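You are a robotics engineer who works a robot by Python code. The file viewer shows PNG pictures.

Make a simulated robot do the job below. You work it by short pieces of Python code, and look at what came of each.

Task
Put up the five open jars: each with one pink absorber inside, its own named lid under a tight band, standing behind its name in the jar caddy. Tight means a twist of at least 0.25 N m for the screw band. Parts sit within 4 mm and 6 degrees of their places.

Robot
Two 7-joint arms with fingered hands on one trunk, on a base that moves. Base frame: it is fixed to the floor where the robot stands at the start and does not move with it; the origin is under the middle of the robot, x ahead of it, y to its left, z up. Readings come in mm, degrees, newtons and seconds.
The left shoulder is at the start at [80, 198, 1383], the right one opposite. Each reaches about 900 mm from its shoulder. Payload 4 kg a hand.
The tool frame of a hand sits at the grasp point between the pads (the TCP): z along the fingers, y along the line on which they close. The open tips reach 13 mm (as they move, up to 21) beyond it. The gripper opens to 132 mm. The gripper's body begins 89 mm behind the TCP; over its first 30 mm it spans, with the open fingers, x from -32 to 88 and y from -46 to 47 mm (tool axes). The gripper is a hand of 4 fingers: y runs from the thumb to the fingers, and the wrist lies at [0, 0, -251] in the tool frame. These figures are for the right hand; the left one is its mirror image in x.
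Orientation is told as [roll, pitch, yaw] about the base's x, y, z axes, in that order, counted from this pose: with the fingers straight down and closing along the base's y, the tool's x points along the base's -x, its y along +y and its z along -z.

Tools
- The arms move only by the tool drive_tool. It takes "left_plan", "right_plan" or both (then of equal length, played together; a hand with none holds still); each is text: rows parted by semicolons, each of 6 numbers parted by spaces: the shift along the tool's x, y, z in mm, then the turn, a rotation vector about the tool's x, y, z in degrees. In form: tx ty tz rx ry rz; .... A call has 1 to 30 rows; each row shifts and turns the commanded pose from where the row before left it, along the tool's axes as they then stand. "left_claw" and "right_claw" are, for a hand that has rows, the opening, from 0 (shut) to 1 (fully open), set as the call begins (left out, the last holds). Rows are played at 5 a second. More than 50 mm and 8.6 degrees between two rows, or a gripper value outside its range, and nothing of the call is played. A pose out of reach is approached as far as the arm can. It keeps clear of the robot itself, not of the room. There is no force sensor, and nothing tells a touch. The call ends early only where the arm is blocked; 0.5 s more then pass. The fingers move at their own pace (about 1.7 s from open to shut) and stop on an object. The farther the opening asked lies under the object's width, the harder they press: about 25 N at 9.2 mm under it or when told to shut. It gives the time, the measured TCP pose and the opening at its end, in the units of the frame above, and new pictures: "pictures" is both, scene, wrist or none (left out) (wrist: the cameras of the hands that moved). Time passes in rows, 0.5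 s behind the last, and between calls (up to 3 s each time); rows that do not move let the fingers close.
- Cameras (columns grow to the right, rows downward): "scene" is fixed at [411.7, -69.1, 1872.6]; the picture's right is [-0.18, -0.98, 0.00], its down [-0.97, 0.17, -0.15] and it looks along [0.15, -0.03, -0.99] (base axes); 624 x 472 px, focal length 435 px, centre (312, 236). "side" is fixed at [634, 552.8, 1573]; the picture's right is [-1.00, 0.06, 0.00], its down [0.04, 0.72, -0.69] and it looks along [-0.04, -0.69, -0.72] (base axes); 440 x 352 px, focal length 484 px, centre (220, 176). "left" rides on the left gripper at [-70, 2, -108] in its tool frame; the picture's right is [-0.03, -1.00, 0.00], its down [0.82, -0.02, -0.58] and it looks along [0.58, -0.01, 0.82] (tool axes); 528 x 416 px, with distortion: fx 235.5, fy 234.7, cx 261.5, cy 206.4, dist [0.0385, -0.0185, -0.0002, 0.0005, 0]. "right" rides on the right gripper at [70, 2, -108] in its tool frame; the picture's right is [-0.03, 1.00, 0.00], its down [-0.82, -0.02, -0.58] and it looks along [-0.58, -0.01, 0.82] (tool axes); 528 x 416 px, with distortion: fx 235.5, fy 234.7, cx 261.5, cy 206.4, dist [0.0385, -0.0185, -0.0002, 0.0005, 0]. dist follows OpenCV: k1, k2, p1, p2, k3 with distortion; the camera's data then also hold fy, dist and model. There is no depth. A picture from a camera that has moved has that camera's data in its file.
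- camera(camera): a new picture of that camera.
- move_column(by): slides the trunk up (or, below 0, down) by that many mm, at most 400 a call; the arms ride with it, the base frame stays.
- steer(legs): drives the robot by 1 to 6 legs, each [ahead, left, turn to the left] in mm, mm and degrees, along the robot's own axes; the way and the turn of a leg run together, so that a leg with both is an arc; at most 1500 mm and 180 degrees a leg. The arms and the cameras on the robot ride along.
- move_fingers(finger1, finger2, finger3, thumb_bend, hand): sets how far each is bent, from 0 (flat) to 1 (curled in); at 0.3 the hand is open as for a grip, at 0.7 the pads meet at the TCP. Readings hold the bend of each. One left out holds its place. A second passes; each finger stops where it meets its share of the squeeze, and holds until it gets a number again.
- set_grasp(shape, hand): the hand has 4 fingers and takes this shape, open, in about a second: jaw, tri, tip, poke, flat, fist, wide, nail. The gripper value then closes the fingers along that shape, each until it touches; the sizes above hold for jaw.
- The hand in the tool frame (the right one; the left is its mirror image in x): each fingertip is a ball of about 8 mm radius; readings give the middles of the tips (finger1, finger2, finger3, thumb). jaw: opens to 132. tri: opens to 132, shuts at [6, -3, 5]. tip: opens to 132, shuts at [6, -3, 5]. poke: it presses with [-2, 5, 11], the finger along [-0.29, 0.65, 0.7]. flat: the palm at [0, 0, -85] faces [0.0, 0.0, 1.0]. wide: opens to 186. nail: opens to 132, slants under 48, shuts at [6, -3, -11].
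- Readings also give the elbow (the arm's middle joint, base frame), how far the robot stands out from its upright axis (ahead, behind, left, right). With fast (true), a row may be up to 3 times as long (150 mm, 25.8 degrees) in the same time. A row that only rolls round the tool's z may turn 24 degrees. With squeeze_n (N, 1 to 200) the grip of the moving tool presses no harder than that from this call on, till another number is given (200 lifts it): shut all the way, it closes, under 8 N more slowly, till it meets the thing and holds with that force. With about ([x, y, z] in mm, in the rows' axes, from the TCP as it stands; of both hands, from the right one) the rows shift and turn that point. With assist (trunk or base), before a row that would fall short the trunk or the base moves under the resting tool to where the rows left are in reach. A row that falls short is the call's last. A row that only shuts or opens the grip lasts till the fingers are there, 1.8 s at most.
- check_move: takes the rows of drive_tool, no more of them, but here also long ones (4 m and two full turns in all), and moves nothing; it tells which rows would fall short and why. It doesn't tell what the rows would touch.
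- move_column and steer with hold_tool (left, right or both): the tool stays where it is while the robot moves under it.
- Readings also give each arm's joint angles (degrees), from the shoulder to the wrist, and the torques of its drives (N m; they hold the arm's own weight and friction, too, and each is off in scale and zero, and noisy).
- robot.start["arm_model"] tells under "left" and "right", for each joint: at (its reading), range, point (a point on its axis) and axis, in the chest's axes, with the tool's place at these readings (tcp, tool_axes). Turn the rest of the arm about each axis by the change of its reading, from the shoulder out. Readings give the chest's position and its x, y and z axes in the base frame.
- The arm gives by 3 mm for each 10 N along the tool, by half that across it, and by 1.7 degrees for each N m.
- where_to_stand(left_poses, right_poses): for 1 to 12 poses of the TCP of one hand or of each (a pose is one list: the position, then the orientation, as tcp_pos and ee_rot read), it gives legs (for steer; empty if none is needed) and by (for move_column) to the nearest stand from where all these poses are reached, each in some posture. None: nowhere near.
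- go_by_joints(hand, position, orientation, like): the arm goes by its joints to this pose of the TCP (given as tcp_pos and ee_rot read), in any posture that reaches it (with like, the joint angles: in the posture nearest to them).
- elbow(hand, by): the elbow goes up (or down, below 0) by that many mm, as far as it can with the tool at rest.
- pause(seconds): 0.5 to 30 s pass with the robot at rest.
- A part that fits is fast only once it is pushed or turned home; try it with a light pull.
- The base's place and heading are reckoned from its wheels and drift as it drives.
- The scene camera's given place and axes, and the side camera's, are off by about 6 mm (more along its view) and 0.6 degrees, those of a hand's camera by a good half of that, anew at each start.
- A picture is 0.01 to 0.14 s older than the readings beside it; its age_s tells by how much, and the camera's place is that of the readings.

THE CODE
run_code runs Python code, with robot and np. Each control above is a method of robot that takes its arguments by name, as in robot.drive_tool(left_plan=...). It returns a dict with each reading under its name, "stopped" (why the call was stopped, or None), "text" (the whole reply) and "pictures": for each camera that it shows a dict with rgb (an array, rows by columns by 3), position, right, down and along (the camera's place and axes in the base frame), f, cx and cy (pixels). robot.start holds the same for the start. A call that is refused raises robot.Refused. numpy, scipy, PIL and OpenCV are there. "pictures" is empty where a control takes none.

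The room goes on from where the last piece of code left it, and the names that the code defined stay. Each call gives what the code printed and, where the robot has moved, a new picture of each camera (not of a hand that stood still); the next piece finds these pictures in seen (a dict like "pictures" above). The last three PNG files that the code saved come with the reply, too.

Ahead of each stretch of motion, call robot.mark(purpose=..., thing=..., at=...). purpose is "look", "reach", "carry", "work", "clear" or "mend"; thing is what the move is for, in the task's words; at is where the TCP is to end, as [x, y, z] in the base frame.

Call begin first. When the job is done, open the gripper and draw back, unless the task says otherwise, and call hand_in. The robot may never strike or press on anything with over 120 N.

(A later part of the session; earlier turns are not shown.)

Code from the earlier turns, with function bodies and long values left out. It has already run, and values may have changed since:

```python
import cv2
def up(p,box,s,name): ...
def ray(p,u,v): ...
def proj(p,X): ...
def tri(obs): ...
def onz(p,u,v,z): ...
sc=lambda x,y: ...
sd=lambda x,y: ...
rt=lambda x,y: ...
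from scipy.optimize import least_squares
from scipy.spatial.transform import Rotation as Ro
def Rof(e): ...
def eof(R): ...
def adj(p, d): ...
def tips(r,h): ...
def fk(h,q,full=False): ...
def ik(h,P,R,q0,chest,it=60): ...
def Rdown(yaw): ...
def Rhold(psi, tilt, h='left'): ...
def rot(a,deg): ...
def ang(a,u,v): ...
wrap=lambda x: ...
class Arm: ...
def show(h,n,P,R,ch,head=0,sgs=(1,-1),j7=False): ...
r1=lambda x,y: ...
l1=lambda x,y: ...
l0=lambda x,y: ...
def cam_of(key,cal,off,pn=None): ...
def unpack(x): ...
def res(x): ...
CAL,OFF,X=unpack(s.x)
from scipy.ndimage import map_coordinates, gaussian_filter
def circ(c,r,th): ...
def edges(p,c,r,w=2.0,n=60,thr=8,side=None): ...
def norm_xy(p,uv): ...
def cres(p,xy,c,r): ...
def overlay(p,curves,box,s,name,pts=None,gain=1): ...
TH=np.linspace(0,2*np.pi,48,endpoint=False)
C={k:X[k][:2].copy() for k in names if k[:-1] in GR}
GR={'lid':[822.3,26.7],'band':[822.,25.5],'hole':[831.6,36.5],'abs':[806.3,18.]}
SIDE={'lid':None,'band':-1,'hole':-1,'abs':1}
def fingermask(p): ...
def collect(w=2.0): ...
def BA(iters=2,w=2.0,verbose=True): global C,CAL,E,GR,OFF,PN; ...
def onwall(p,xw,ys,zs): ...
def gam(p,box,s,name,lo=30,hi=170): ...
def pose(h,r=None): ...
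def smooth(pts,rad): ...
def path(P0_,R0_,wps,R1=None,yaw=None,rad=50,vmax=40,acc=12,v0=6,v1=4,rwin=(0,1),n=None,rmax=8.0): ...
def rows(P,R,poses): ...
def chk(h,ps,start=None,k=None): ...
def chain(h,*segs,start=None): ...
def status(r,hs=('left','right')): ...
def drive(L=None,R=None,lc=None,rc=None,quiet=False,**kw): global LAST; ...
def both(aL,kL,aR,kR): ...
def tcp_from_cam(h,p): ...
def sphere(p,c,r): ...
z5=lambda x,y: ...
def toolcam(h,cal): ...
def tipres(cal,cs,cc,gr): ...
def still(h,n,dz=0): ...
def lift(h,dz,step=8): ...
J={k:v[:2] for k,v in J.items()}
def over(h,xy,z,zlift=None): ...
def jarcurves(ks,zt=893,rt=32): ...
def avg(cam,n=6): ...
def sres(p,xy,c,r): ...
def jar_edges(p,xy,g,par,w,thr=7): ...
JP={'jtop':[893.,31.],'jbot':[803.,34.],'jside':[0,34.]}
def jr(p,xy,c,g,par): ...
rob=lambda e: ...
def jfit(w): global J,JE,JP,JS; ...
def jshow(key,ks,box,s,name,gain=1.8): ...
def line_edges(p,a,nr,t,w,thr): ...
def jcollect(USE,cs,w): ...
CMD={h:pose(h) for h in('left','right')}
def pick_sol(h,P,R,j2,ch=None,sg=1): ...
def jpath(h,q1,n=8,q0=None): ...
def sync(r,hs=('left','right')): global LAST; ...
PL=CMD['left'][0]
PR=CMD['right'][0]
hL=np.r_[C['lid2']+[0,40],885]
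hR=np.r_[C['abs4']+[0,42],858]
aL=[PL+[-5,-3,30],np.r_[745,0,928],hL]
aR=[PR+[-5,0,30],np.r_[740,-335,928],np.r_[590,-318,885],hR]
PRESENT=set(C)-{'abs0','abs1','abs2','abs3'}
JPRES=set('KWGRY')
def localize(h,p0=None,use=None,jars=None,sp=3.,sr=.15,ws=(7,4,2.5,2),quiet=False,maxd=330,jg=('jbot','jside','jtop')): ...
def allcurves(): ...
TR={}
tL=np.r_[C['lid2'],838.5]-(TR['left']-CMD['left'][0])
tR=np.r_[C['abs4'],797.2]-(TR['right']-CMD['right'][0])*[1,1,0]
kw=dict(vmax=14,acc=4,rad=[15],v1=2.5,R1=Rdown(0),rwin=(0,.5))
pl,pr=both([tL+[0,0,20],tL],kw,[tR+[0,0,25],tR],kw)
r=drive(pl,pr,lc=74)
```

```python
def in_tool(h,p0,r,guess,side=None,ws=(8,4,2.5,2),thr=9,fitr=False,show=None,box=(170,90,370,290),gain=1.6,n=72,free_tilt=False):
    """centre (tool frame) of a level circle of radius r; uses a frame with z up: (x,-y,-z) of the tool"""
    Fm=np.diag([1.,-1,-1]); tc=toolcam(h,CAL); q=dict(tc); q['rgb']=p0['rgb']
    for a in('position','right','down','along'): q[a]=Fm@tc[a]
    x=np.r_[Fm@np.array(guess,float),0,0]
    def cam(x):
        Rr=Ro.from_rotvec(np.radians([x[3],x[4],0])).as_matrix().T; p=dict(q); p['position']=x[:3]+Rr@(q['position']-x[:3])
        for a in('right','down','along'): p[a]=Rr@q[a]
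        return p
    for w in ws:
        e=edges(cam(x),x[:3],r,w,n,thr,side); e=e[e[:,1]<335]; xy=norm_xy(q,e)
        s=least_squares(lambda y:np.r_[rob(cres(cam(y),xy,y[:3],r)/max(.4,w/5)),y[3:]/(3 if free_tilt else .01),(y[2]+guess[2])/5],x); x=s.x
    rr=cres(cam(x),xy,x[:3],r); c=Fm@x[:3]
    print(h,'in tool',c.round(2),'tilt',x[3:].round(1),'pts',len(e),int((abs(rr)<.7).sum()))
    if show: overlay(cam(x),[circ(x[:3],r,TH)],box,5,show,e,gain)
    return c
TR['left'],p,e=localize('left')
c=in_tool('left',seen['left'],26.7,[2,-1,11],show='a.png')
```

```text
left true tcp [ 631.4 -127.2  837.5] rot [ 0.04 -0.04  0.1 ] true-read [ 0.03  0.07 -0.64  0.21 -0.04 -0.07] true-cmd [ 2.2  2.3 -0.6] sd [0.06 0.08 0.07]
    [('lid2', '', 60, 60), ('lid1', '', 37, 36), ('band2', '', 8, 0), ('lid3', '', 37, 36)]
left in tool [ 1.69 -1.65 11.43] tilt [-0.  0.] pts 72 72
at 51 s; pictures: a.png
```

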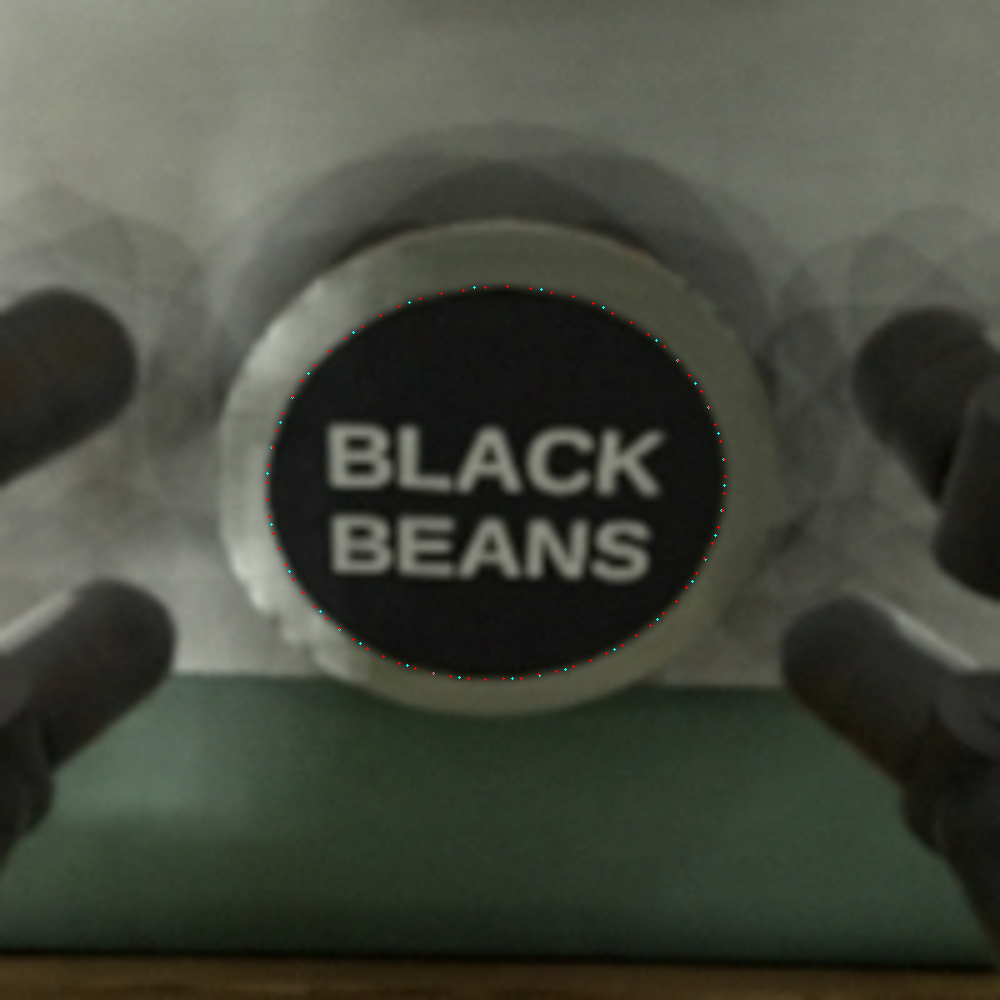

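```python
def toolshift(h,v,n=2):
    P,R=CMD[h]; d=R@np.array(v,float); return [(P+d*min(1,(i+1)/max(n-1,1)),R) for i in range(n)]
_drive=drive
import io,contextlib
def drive(*a,**k):
    b=io.StringIO()
    try:
        with contextlib.redirect_stdout(b): return _drive(*a,**k)
    finally:
        for l in b.getvalue().split('\n'):
            if l and not(l.startswith('NOTE') and l.count('joints allow')==l.count('", "')+1): print(l)
r=drive(toolshift('left',c-[0,0,3.9],3),still('right',3),rc=0,squeeze_n=6,quiet=True); print(r['right_grip_width'])
r=drive(still('left',3),lc=0,squeeze_n=7,pictures='wrist')
c=in_tool('left',r['pictures']['left'],26.7,[0,0,4],show='a.png')
```

```text
26.8
t 53.3 stopped None chest [193.6, -159.7, 1344.8]
  left [629.0, -130.9, 829.5] [-0.1, 0.0, 0.2] err [1.4, 0.3, -1.0] [-0.1, -0.0, 0.2] w 36.7 
    q [-25.4, -9.9, 40.0, 72.0, 134.7, 127.6, -109.7] tq [-0.05, 9.81, 8.9, 6.98, 0.03, -0.18, -0.25] 
    tips [[-18.2, 22.4, 3.9], [18.2, 22.5, 4.4], [17.9, -22.0, 3.7], [-18.4, -25.4, 4.3]]
left in tool [-1.1   5.4   6.03] tilt [0. 0.] pts 34 14
at 53 s; pictures: scene, right, left, side, a.png
```

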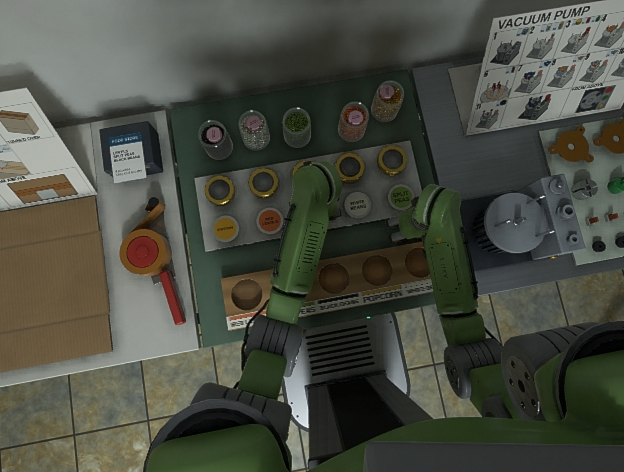

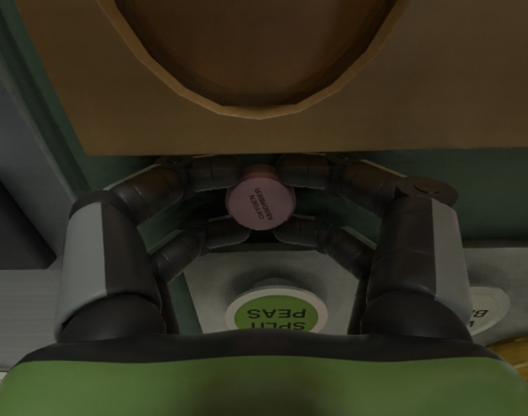

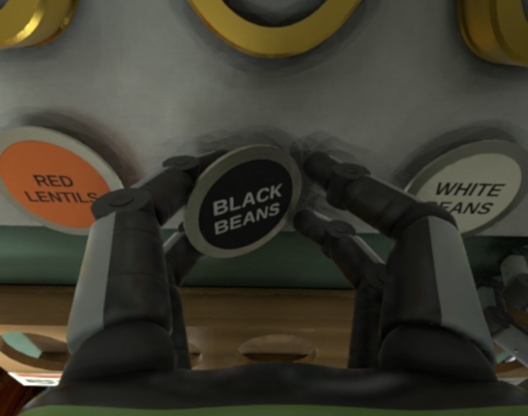

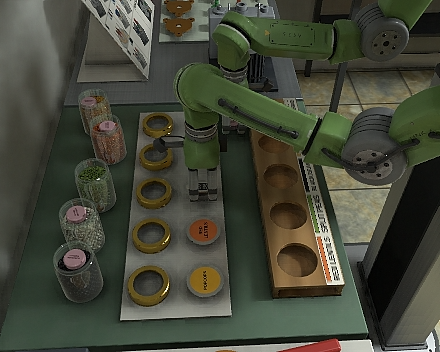

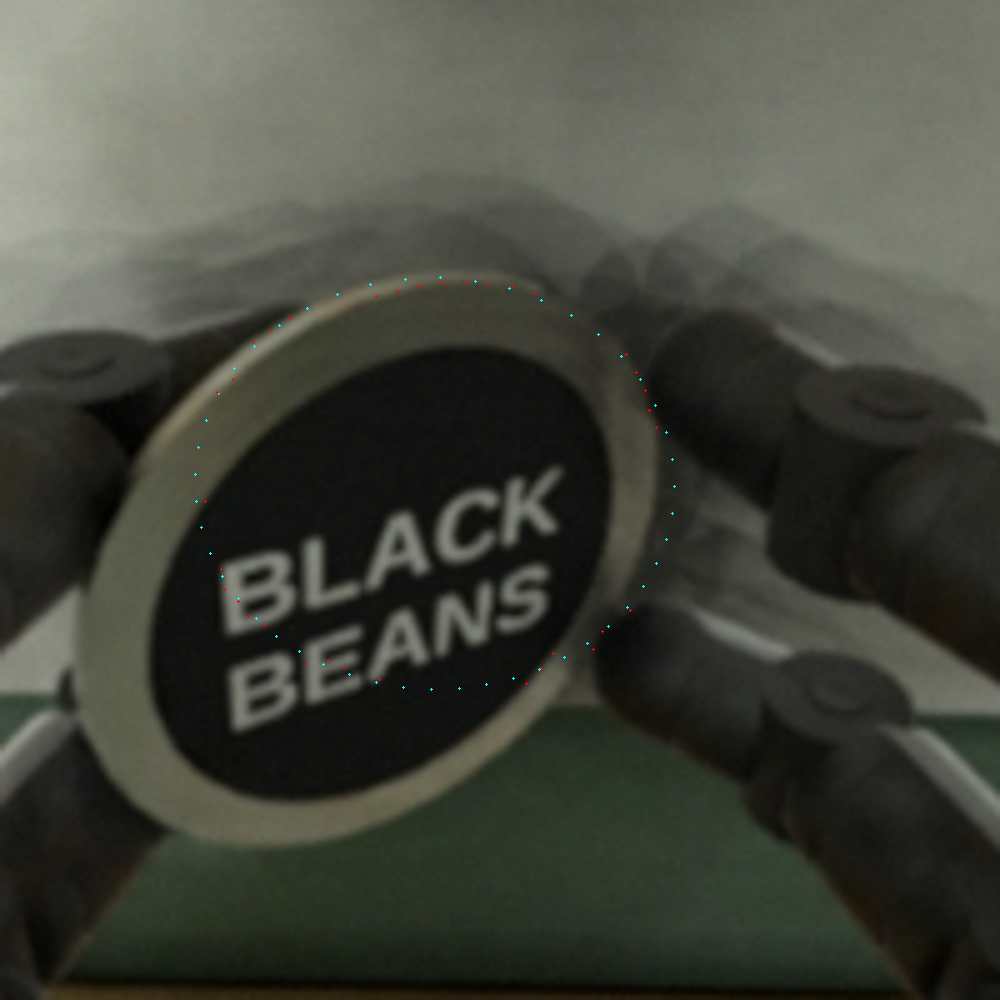

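```python
p0=seen['left']; tc=toolcam('left',CAL); tc['rgb']=p0['rgb']
def fit_disc(tc,pts,r,x0):
    xy=norm_xy(tc,np.array(pts,float)); d=xy[:,:1]*tc['right']+xy[:,1:]*tc['down']+tc['along']
    def f(x):
        n=Ro.from_rotvec(np.radians([x[3],x[4],0])).apply([0,0,1.]); t=((x[:3]-tc['position'])@n)/(d@n)
        return np.linalg.norm(tc['position']+d*t[:,None]-x[:3],axis=1)-r
    s=least_squares(f,x0,loss='soft_l1',f_scale=.3); return s.x,np.abs(s.fun).mean()
def dark_contour(p,seed,thr):
    g=gaussian_filter(p['rgb'].astype(float).mean(2),.6); m=(g<thr).astype(np.uint8)
    n,l=cv2.connectedComponents(m,connectivity=4); m=(l==l[seed[1],seed[0]]).astype(np.uint8)
    c=max(cv2.findContours(m,cv2.RETR_EXTERNAL,cv2.CHAIN_APPROX_NONE)[0],key=len); return c[:,0].astype(float)
pts=dark_contour(p0,(255,172),40)
for x0 in([0,5,-3,-30,0],[0,5,-3,30,0],[0,0,0,0,30]):
    x,e=fit_disc(tc,pts,26.5,np.array(x0,float)); print(x.round(1),round(e,2),len(pts))
gam(p0,(80,120,440,300),4,'a.png',0,110)
gam(seen['right'],(200,260,360,345),8,'b.png',0,110)
gam(seen['side'],(170,140,240,215),14,'c.png',0,160)
print(tcp_from_cam('left',p0)[0])
```

```text
[  0.1   4.7  -3.3 -50.7 -19.7] 248.0 1982
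[-47.7  -3.4 -76.1 -11.3  92.1] 4.67 1982
[-47.7  -3.4 -76.1 -11.3  92.1] 4.67 1982
[ 627.40850821 -131.25859622  828.91519074]
at 53 s; pictures: a.png, b.png, c.png
```

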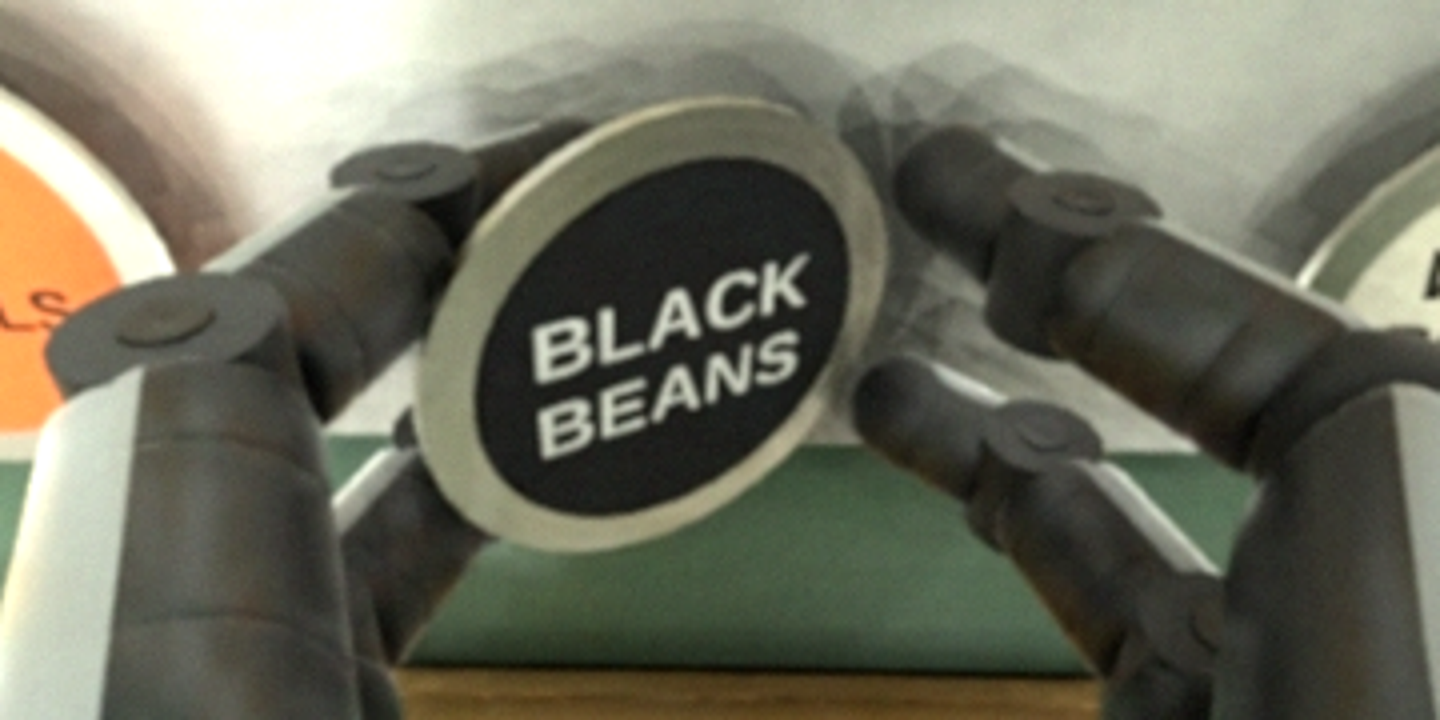

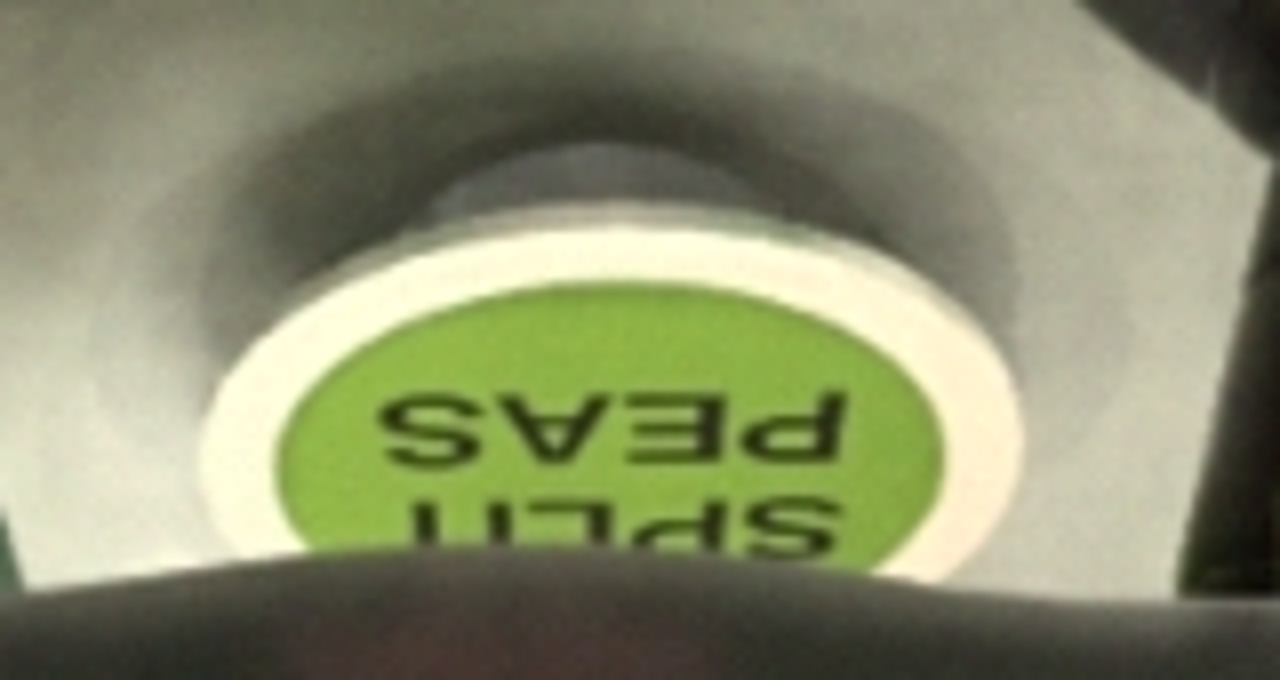

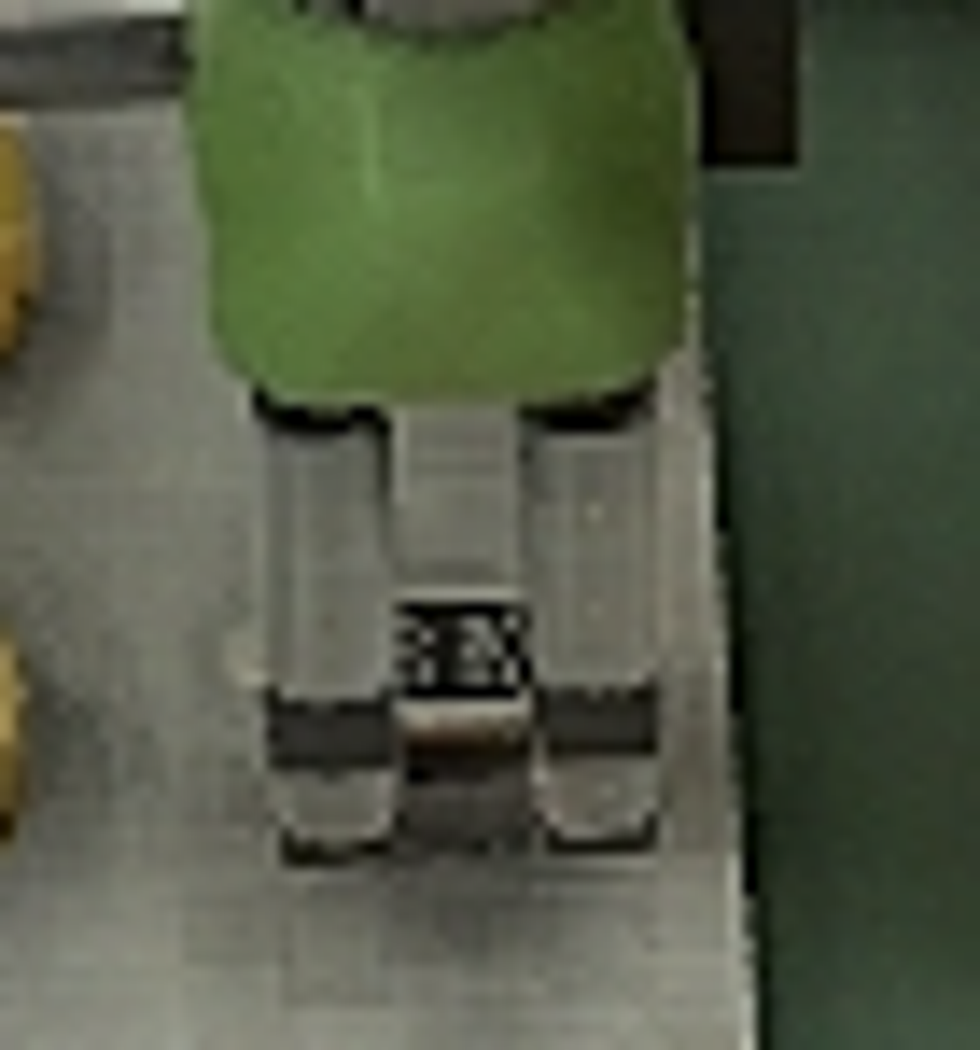

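```python
z4=lambda x,y:(80+x/4-.5,120+y/4-.5)
pts=[z4(*q) for q in[(745,158),(820,190),(848,260),(830,340),(770,425),(690,490),(590,516),(510,485),(476,400),(495,320),(560,240),(650,180)]]
for x0 in([0,5,-3,-30,0],[0,5,-3,30,0],[0,0,0,0,30]):
    x,e=fit_disc(tc,pts,26.7,np.array(x0,float)); print(x.round(1),round(e,2))
def onx(tc,uv,xx):
    o,d=ray(tc,*uv); return (o+d*(xx-o[0])/d[0]).round(1)
print('now: distal joint',onx(tc,z4(405,165),-27),onx(tc,z4(1083,198),-27),onx(tc,z4(1043,435),9),' mid joint',onx(tc,z4(163,315),-29))
print('nail45: distal',onx(tc,z5(48,305),-27),onx(tc,z5(1258,310),-27),onx(tc,z5(135,630),9),onx(tc,z5(1135,655),9))
# stand
p=adj(seen['right'],CAL['right'])
for z in(805,806,807): print(z,[np.linalg.norm(onz(p,200+a/8-.5,260+b/8-.5,z)[:2]-C['lid4']).round(1) for a,b in[(425,220),(500,165),(600,143),(700,163),(770,205)]])
for z in(824.1,823.1): print('edge',z,np.linalg.norm(onz(p,200+620/8-.5,260+200/8-.5,z)[:2]-C['lid4']).round(1))
print('top edge',[np.linalg.norm(onz(p,200+a/8-.5,260+b/8-.5,826)[:2]-C['lid4']).round(1) for a,b in[(620,224),(200,460),(1024,440)]],'label',np.linalg.norm(onz(p,200+620/8-.5,260+281/8-.5,826)[:2]-C['lid4']).round(1))
```

```text
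[ -1.3   8.7 -10.8 -33.7  -5.2] 0.21
[-4.9 12.8 -8.5 37.7 65.1] 0.23
[ -1.3   8.7 -10.8 -33.7  -5.2] 0.21
now: distal joint [-27.   38.  -13.2] [-27.  -33.8 -16.9] [  9.  -38.8 -12.9]  mid joint [-29.   46.9 -46.1]
nail45: distal [-27.   47.5 -23.1] [-27.  -50.2 -18.5] [  9.   48.6 -21.1] [  9.  -49.2 -21.7]
805 [np.float64(16.2), np.float64(16.0), np.float64(16.4), np.float64(16.2), np.float64(16.9)]
806 [np.float64(16.7), np.float64(17.1), np.float64(17.7), np.float64(17.2), np.float64(17.4)]
807 [np.float64(17.3), np.float64(18.3), np.float64(19.0), np.float64(18.3), np.float64(18.0)]
edge 824.1 34.9
edge 823.1 33.5
top edge [np.float64(34.8), np.float64(32.5), np.float64(32.9)] label 28.2
at 53 s; pictures: none, as the robot has not moved
```

```python
robot.mark(purpose="mend",thing="BLACK BEANS lid",at=[*C['lid2'].tolist(),823])
P,R=CMD['left']
pl=[(P+d,R) for d in([0,0,-1],[0,-2,-3],[0,-5,-5],[0,-8,-6.5],[0,-8,-6.5])]
r=drive(pl,lc=56)
gam(r['pictures'].get('left') or robot.camera(camera='left')['pictures']['left'],(80,100,440,300),4,'a.png',0,120)
```

```text
t 54.7 stopped None chest [193.7, -159.8, 1344.8]
  left [629.6, -137.9, 823.8] [-0.1, 0.1, 0.2] err [2.0, 1.3, -0.2] [-0.1, 0.1, 0.2] w 56.0 
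    q [-26.1, -8.5, 38.6, 71.0, 135.6, 126.0, -108.0] tq [-0.32, 9.97, 9.35, 7.25, 0.07, -0.32, -0.21] 
    tips [[-18.2, 35.3, 4.9], [17.6, 34.3, 4.7], [17.6, -36.2, 5.0], [-19.0, -36.1, 5.2]]
at 55 s; pictures: scene, left, side, a.png
```

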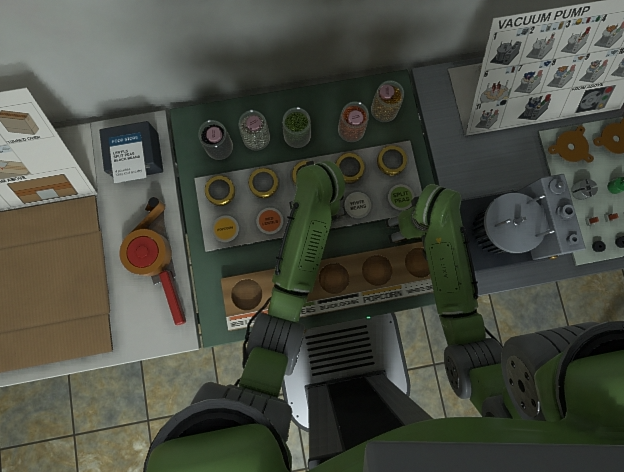

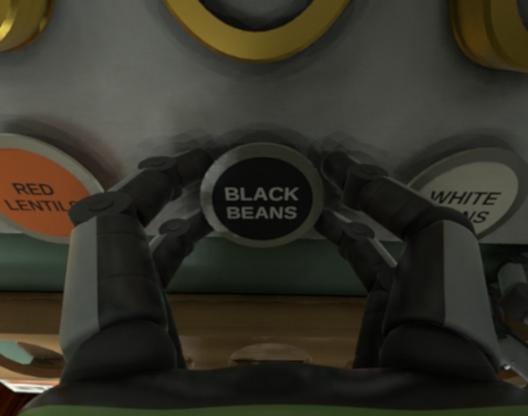

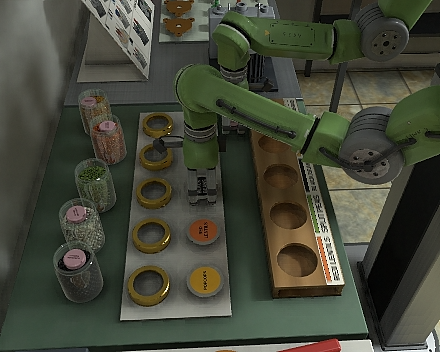

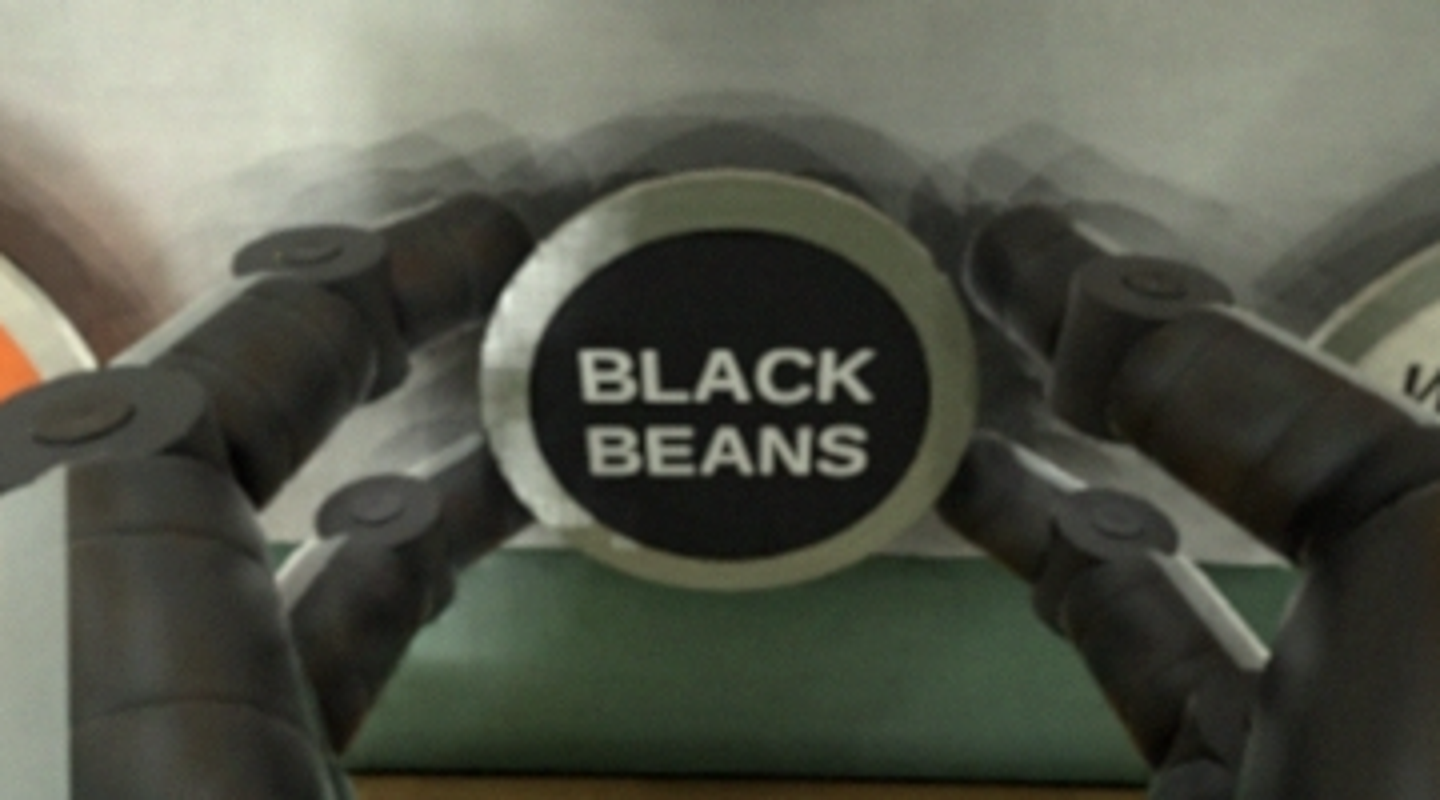

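```python
c=in_tool('left',seen['left'],26.7,[0,2,-2],show='a.png',free_tilt=True)
c=in_tool('left',seen['left'],26.7,[0,2,-2])
PRESENT.discard('lid2'); PRESENT.discard('abs4')
TR['left'],p,e=localize('left')
```

```text
left in tool [ 0.84  2.39 -3.26] tilt [-0.1  0.1] pts 72 72
left in tool [ 0.88  2.4  -3.19] tilt [-0.  0.] pts 72 72
left true tcp [ 630.4 -136.1  822.9] rot [-0.03 -0.1   0.12] true-read [ 0.4   1.32  1.46  0.12 -0.03  0.07] true-cmd [ 2.9  3.1 -1.1] sd [0.11 0.2  0.09]
    [('lid1', '', 30, 28), ('band2', '', 8, 1), ('lid3', '', 34, 34)]
at 55 s; pictures: a.png
```

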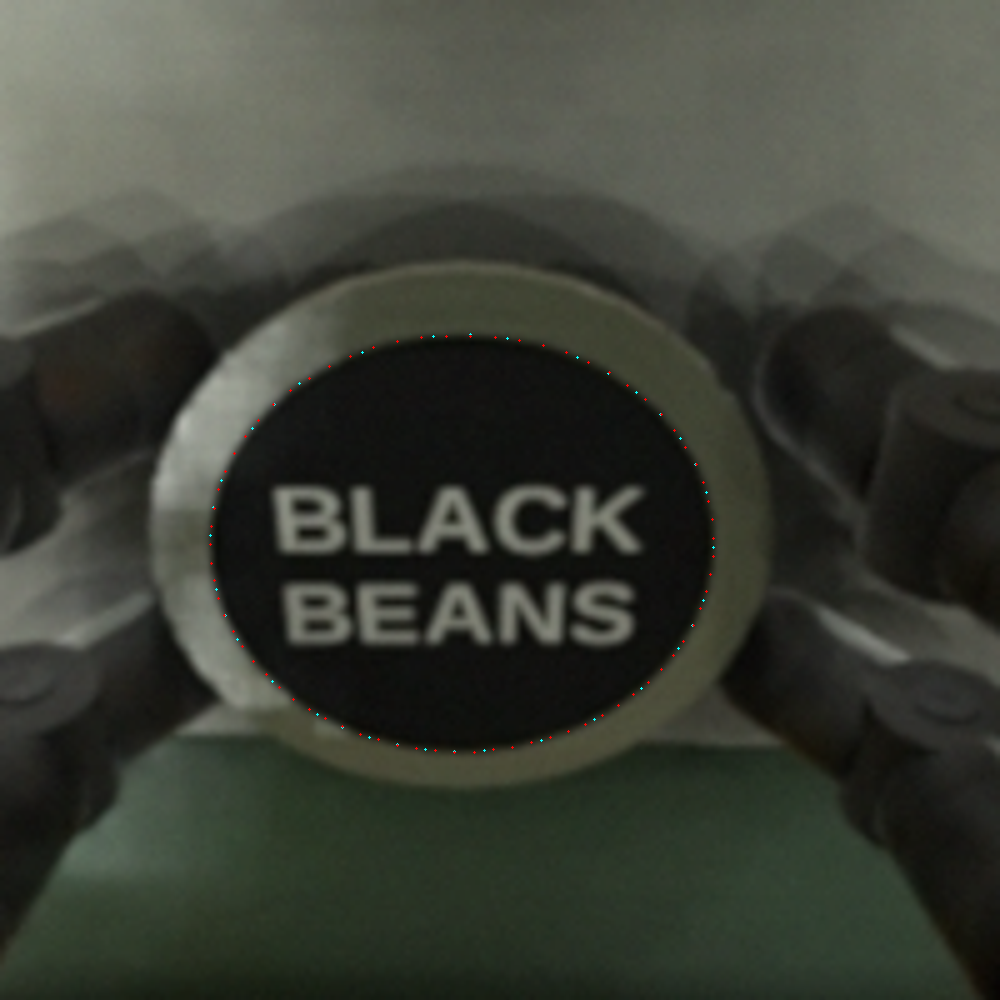

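```python
r=drive(toolshift('left',[0.9,2.4,2.0],2),lc=50,quiet=True); print(r['left_fingertips'])
robot.mark(purpose="carry",thing="BLACK BEANS lid",at=[*J['K'].tolist(),905])
P,R=CMD['left']
r=drive([(P+[0,0,z],R) for z in(3,7,13,21,30)])
```

```text
[[-17.9, 30.8, 4.8], [18.0, 29.6, 5.3], [18.0, -31.5, 4.8], [-19.4, -31.8, 5.2]]
t 57.0 stopped None chest [193.6, -159.8, 1344.8]
  left [628.4, -136.8, 852.4] [-0.2, 0.0, 0.2] err [1.7, -0.0, 0.4] [-0.2, -0.0, 0.2] w 50.0 
    q [-26.1, -10.6, 43.7, 72.0, 131.3, 132.8, -112.4] tq [0.53, 10.16, 9.63, 6.76, -0.09, -0.08, -0.27] 
    tips [[-18.1, 32.3, 5.5], [17.6, 33.4, 5.8], [17.5, -33.1, 5.1], [-19.6, -33.0, 6.6]]
at 57 s; pictures: scene, left, side
```

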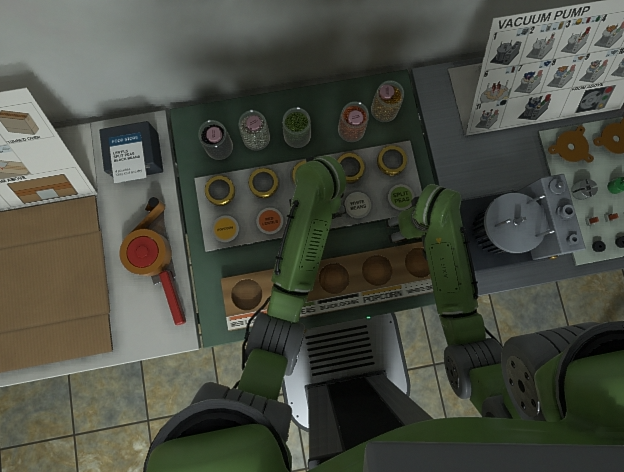

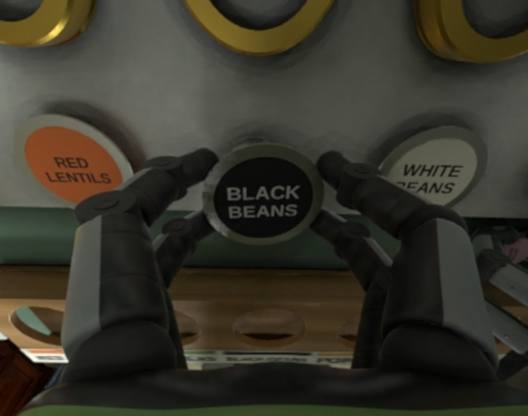

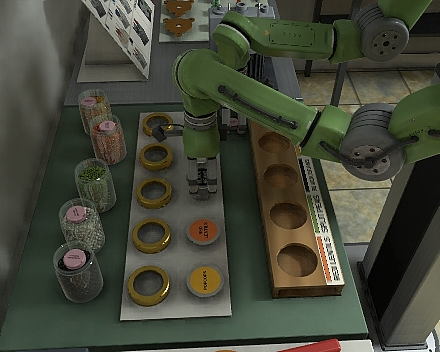

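```python
c=in_tool('left',seen['left'],26.7,[0,1,-3],show='a.png',free_tilt=True)
PL=CMD['left'][0]; PR=CMD['right'][0]
tL=np.r_[J['K']-[1.5,0.5],912]; tR=np.r_[J['G']-[0.5,0.8],898.5]
aL=[PL+[0,0,30],np.r_[J['K']+[-95,-50],934],np.r_[tL[:2],934],tL]
aR=[PR+[0,0,65],np.r_[720,-260,934],np.r_[tR[:2],934],tR]
kw=dict(vmax=26,acc=3.5,rad=[22,50,18],v0=4,v1=2.5,R1=Rdown(0))
pl,pr=both(aL,kw,aR,kw); print(len(pl),min(np.linalg.norm((a[0]-b[0])[:2]) for a,b in zip(pl,pr)))
print(robot.check_move(left_plan=rows(*CMD['left'],pl),right_plan=rows(*CMD['right'],pr))['text'])
```

```text
left in tool [ 1.14  1.52 -1.63] tilt [-4.5  1.8] pts 72 72
25 201.61164559417855
every row is in reach
left fingertips at the last pose, as now bent (base frame): [[866.0, 110.0, 906.0], [830.0, 111.0, 905.0], [830.0, 44.0, 906.0], [867.0, 44.0, 905.0]]
right fingertips at the last pose, as now bent (base frame): [[826.0, -109.0, 910.0], [862.0, -111.0, 911.0], [862.0, -139.0, 911.0], [825.0, -140.0, 911.0]]
at 57 s; pictures: scene, side, a.png
```

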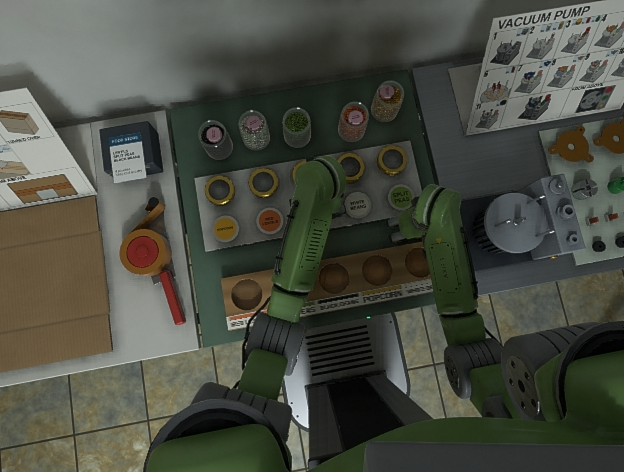

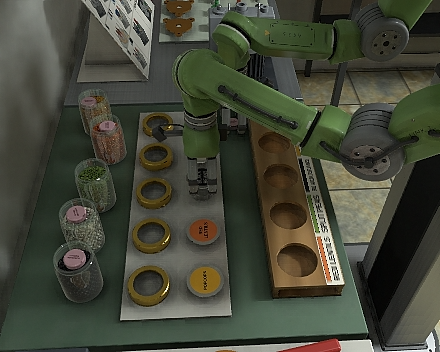

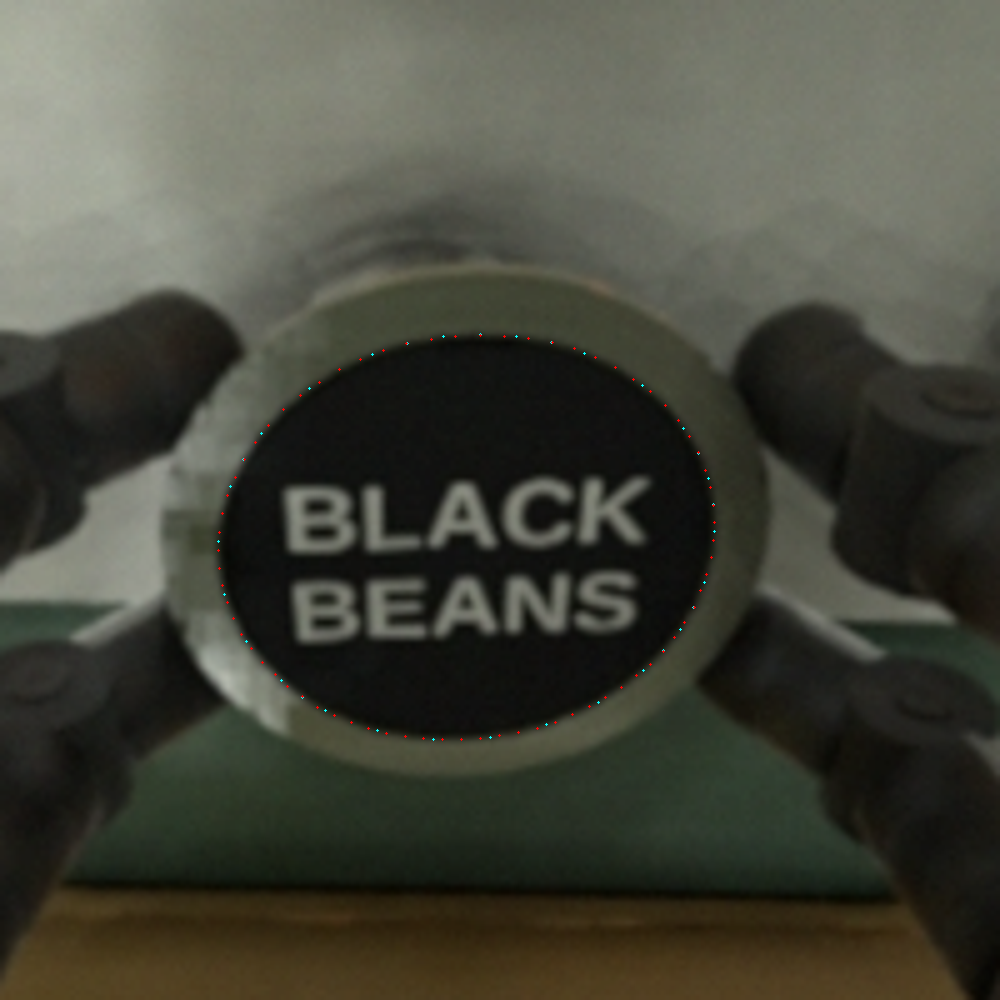

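```python
robot.mark(purpose="carry",thing="BLACK BEANS lid and last pink absorber",at=tL.tolist())
r=drive(pl,pr)
```

```text
t 63.2 stopped None chest [199.1, -158.5, 1343.9]
  left [849.4, 75.4, 910.9] [-0.2, 0.0, 0.2] err [2.4, -0.1, -1.1] [-0.2, -0.0, 0.2] w 50.0 
    q [3.9, 36.5, 25.8, 34.9, 139.4, 119.8, -134.3] tq [-0.45, 18.66, 10.84, 7.15, 0.05, -0.17, -0.2] 
    tips [[-18.1, 32.3, 5.5], [17.6, 33.4, 5.8], [17.5, -33.1, 5.1], [-19.6, -33.0, 6.6]]
  right [847.2, -121.4, 895.8] [0.0, 0.1, 0.0] err [3.1, 5.6, -2.7] [0.0, 0.1, -0.0] w 15.7 
    q [-22.4, 71.0, -8.1, 16.1, 151.6, 94.4, 83.9] tq [-0.16, 15.26, 10.39, 7.91, -0.06, 0.05, 0.05] 
    tips [[17.6, 13.9, -11.9], [-17.7, 12.8, -11.6], [-17.8, -14.8, -12.2], [19.0, -16.3, -11.4]]
at 63 s; pictures: scene, right, left, side
```

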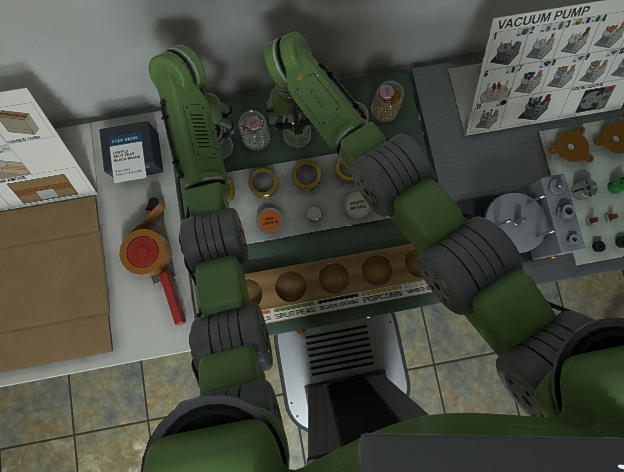

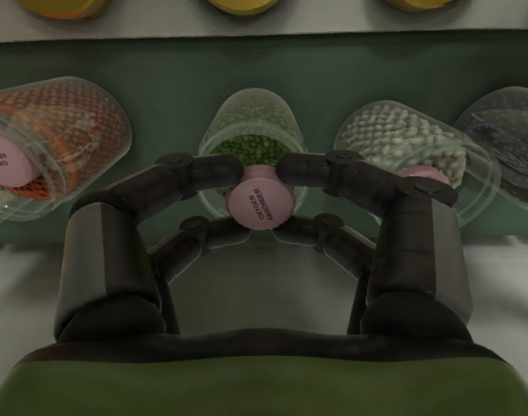

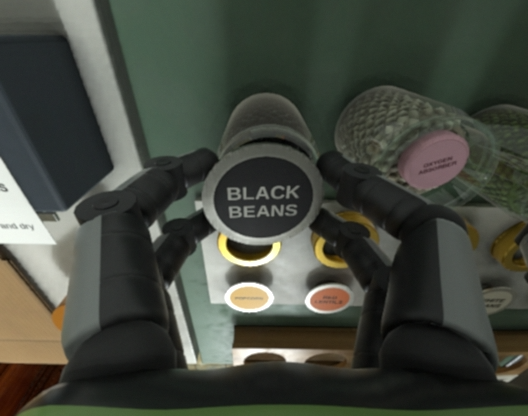

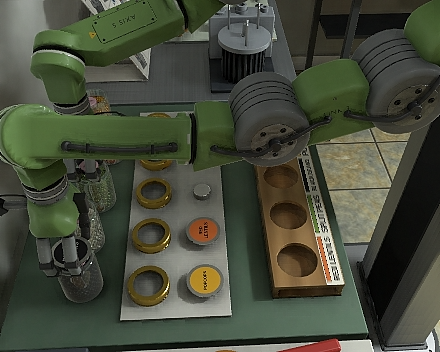

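```python
c=in_tool('left',seen['left'],26.7,[1,1.5,-2],free_tilt=True)
for h,nm in(('left','a.png'),('right','b.png')):
    TR[h],p,e=localize(h); overlay(p,allcurves(),(0,0,528,340),3,nm,e,1.8)
print(J)
```

```text
left in tool [ 1.14  1.47 -1.47] tilt [-4.5  1.7] pts 72 72
left true tcp [848.6  77.7 910.2] rot [-0.29 -0.07  0.09] true-read [-0.46  0.75 -0.52 -0.01  0.02 -0.1 ] true-cmd [ 1.6  2.2 -1.8] sd [0.27 0.24 0.48]
    [('band0', '', 12, 3), ('band1', '', 12, 2), ('G', 'jbot', 8, 8), ('G', 'jside', 5, 5), ('K', 'jbot', 22, 22), ('K', 'jside', 24, 24), ('W', 'jbot', 21, 21), ('W', 'jside', 12, 12), ('W', 'jtop', 3, 3)]
right true tcp [ 846.1 -120.8  896.7] rot [ 0.02  0.22 -0.15] true-read [-1.97 -1.08 -0.8  -0.02  0.04 -0.11] true-cmd [ 2.   6.2 -1.8] sd [0.2  0.19 0.23]
    [('R', 'jbot', 4, 4), ('R', 'jside', 7, 7), ('R', 'jtop', 5, 5), ('G', 'jbot', 22, 22), ('G', 'jside', 24, 24), ('G', 'jtop', 13, 8), ('K', 'jbot', 12, 12), ('K', 'jside', 5, 5), ('W', 'jbot', 18, 18), ('W', 'jside', 12, 12), ('W', 'jtop', 10, 10)]
{'G': array([ 844.61907111, -126.20084036]), 'K': array([848.48815869,  76.04675774]), 'R': array([ 835.18250466, -266.83643762]), 'W': array([856.22777939, -21.3473959 ]), 'Y': array([ 873.71721246, -362.10241768])}
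at 63 s; pictures: a.png, b.png
```

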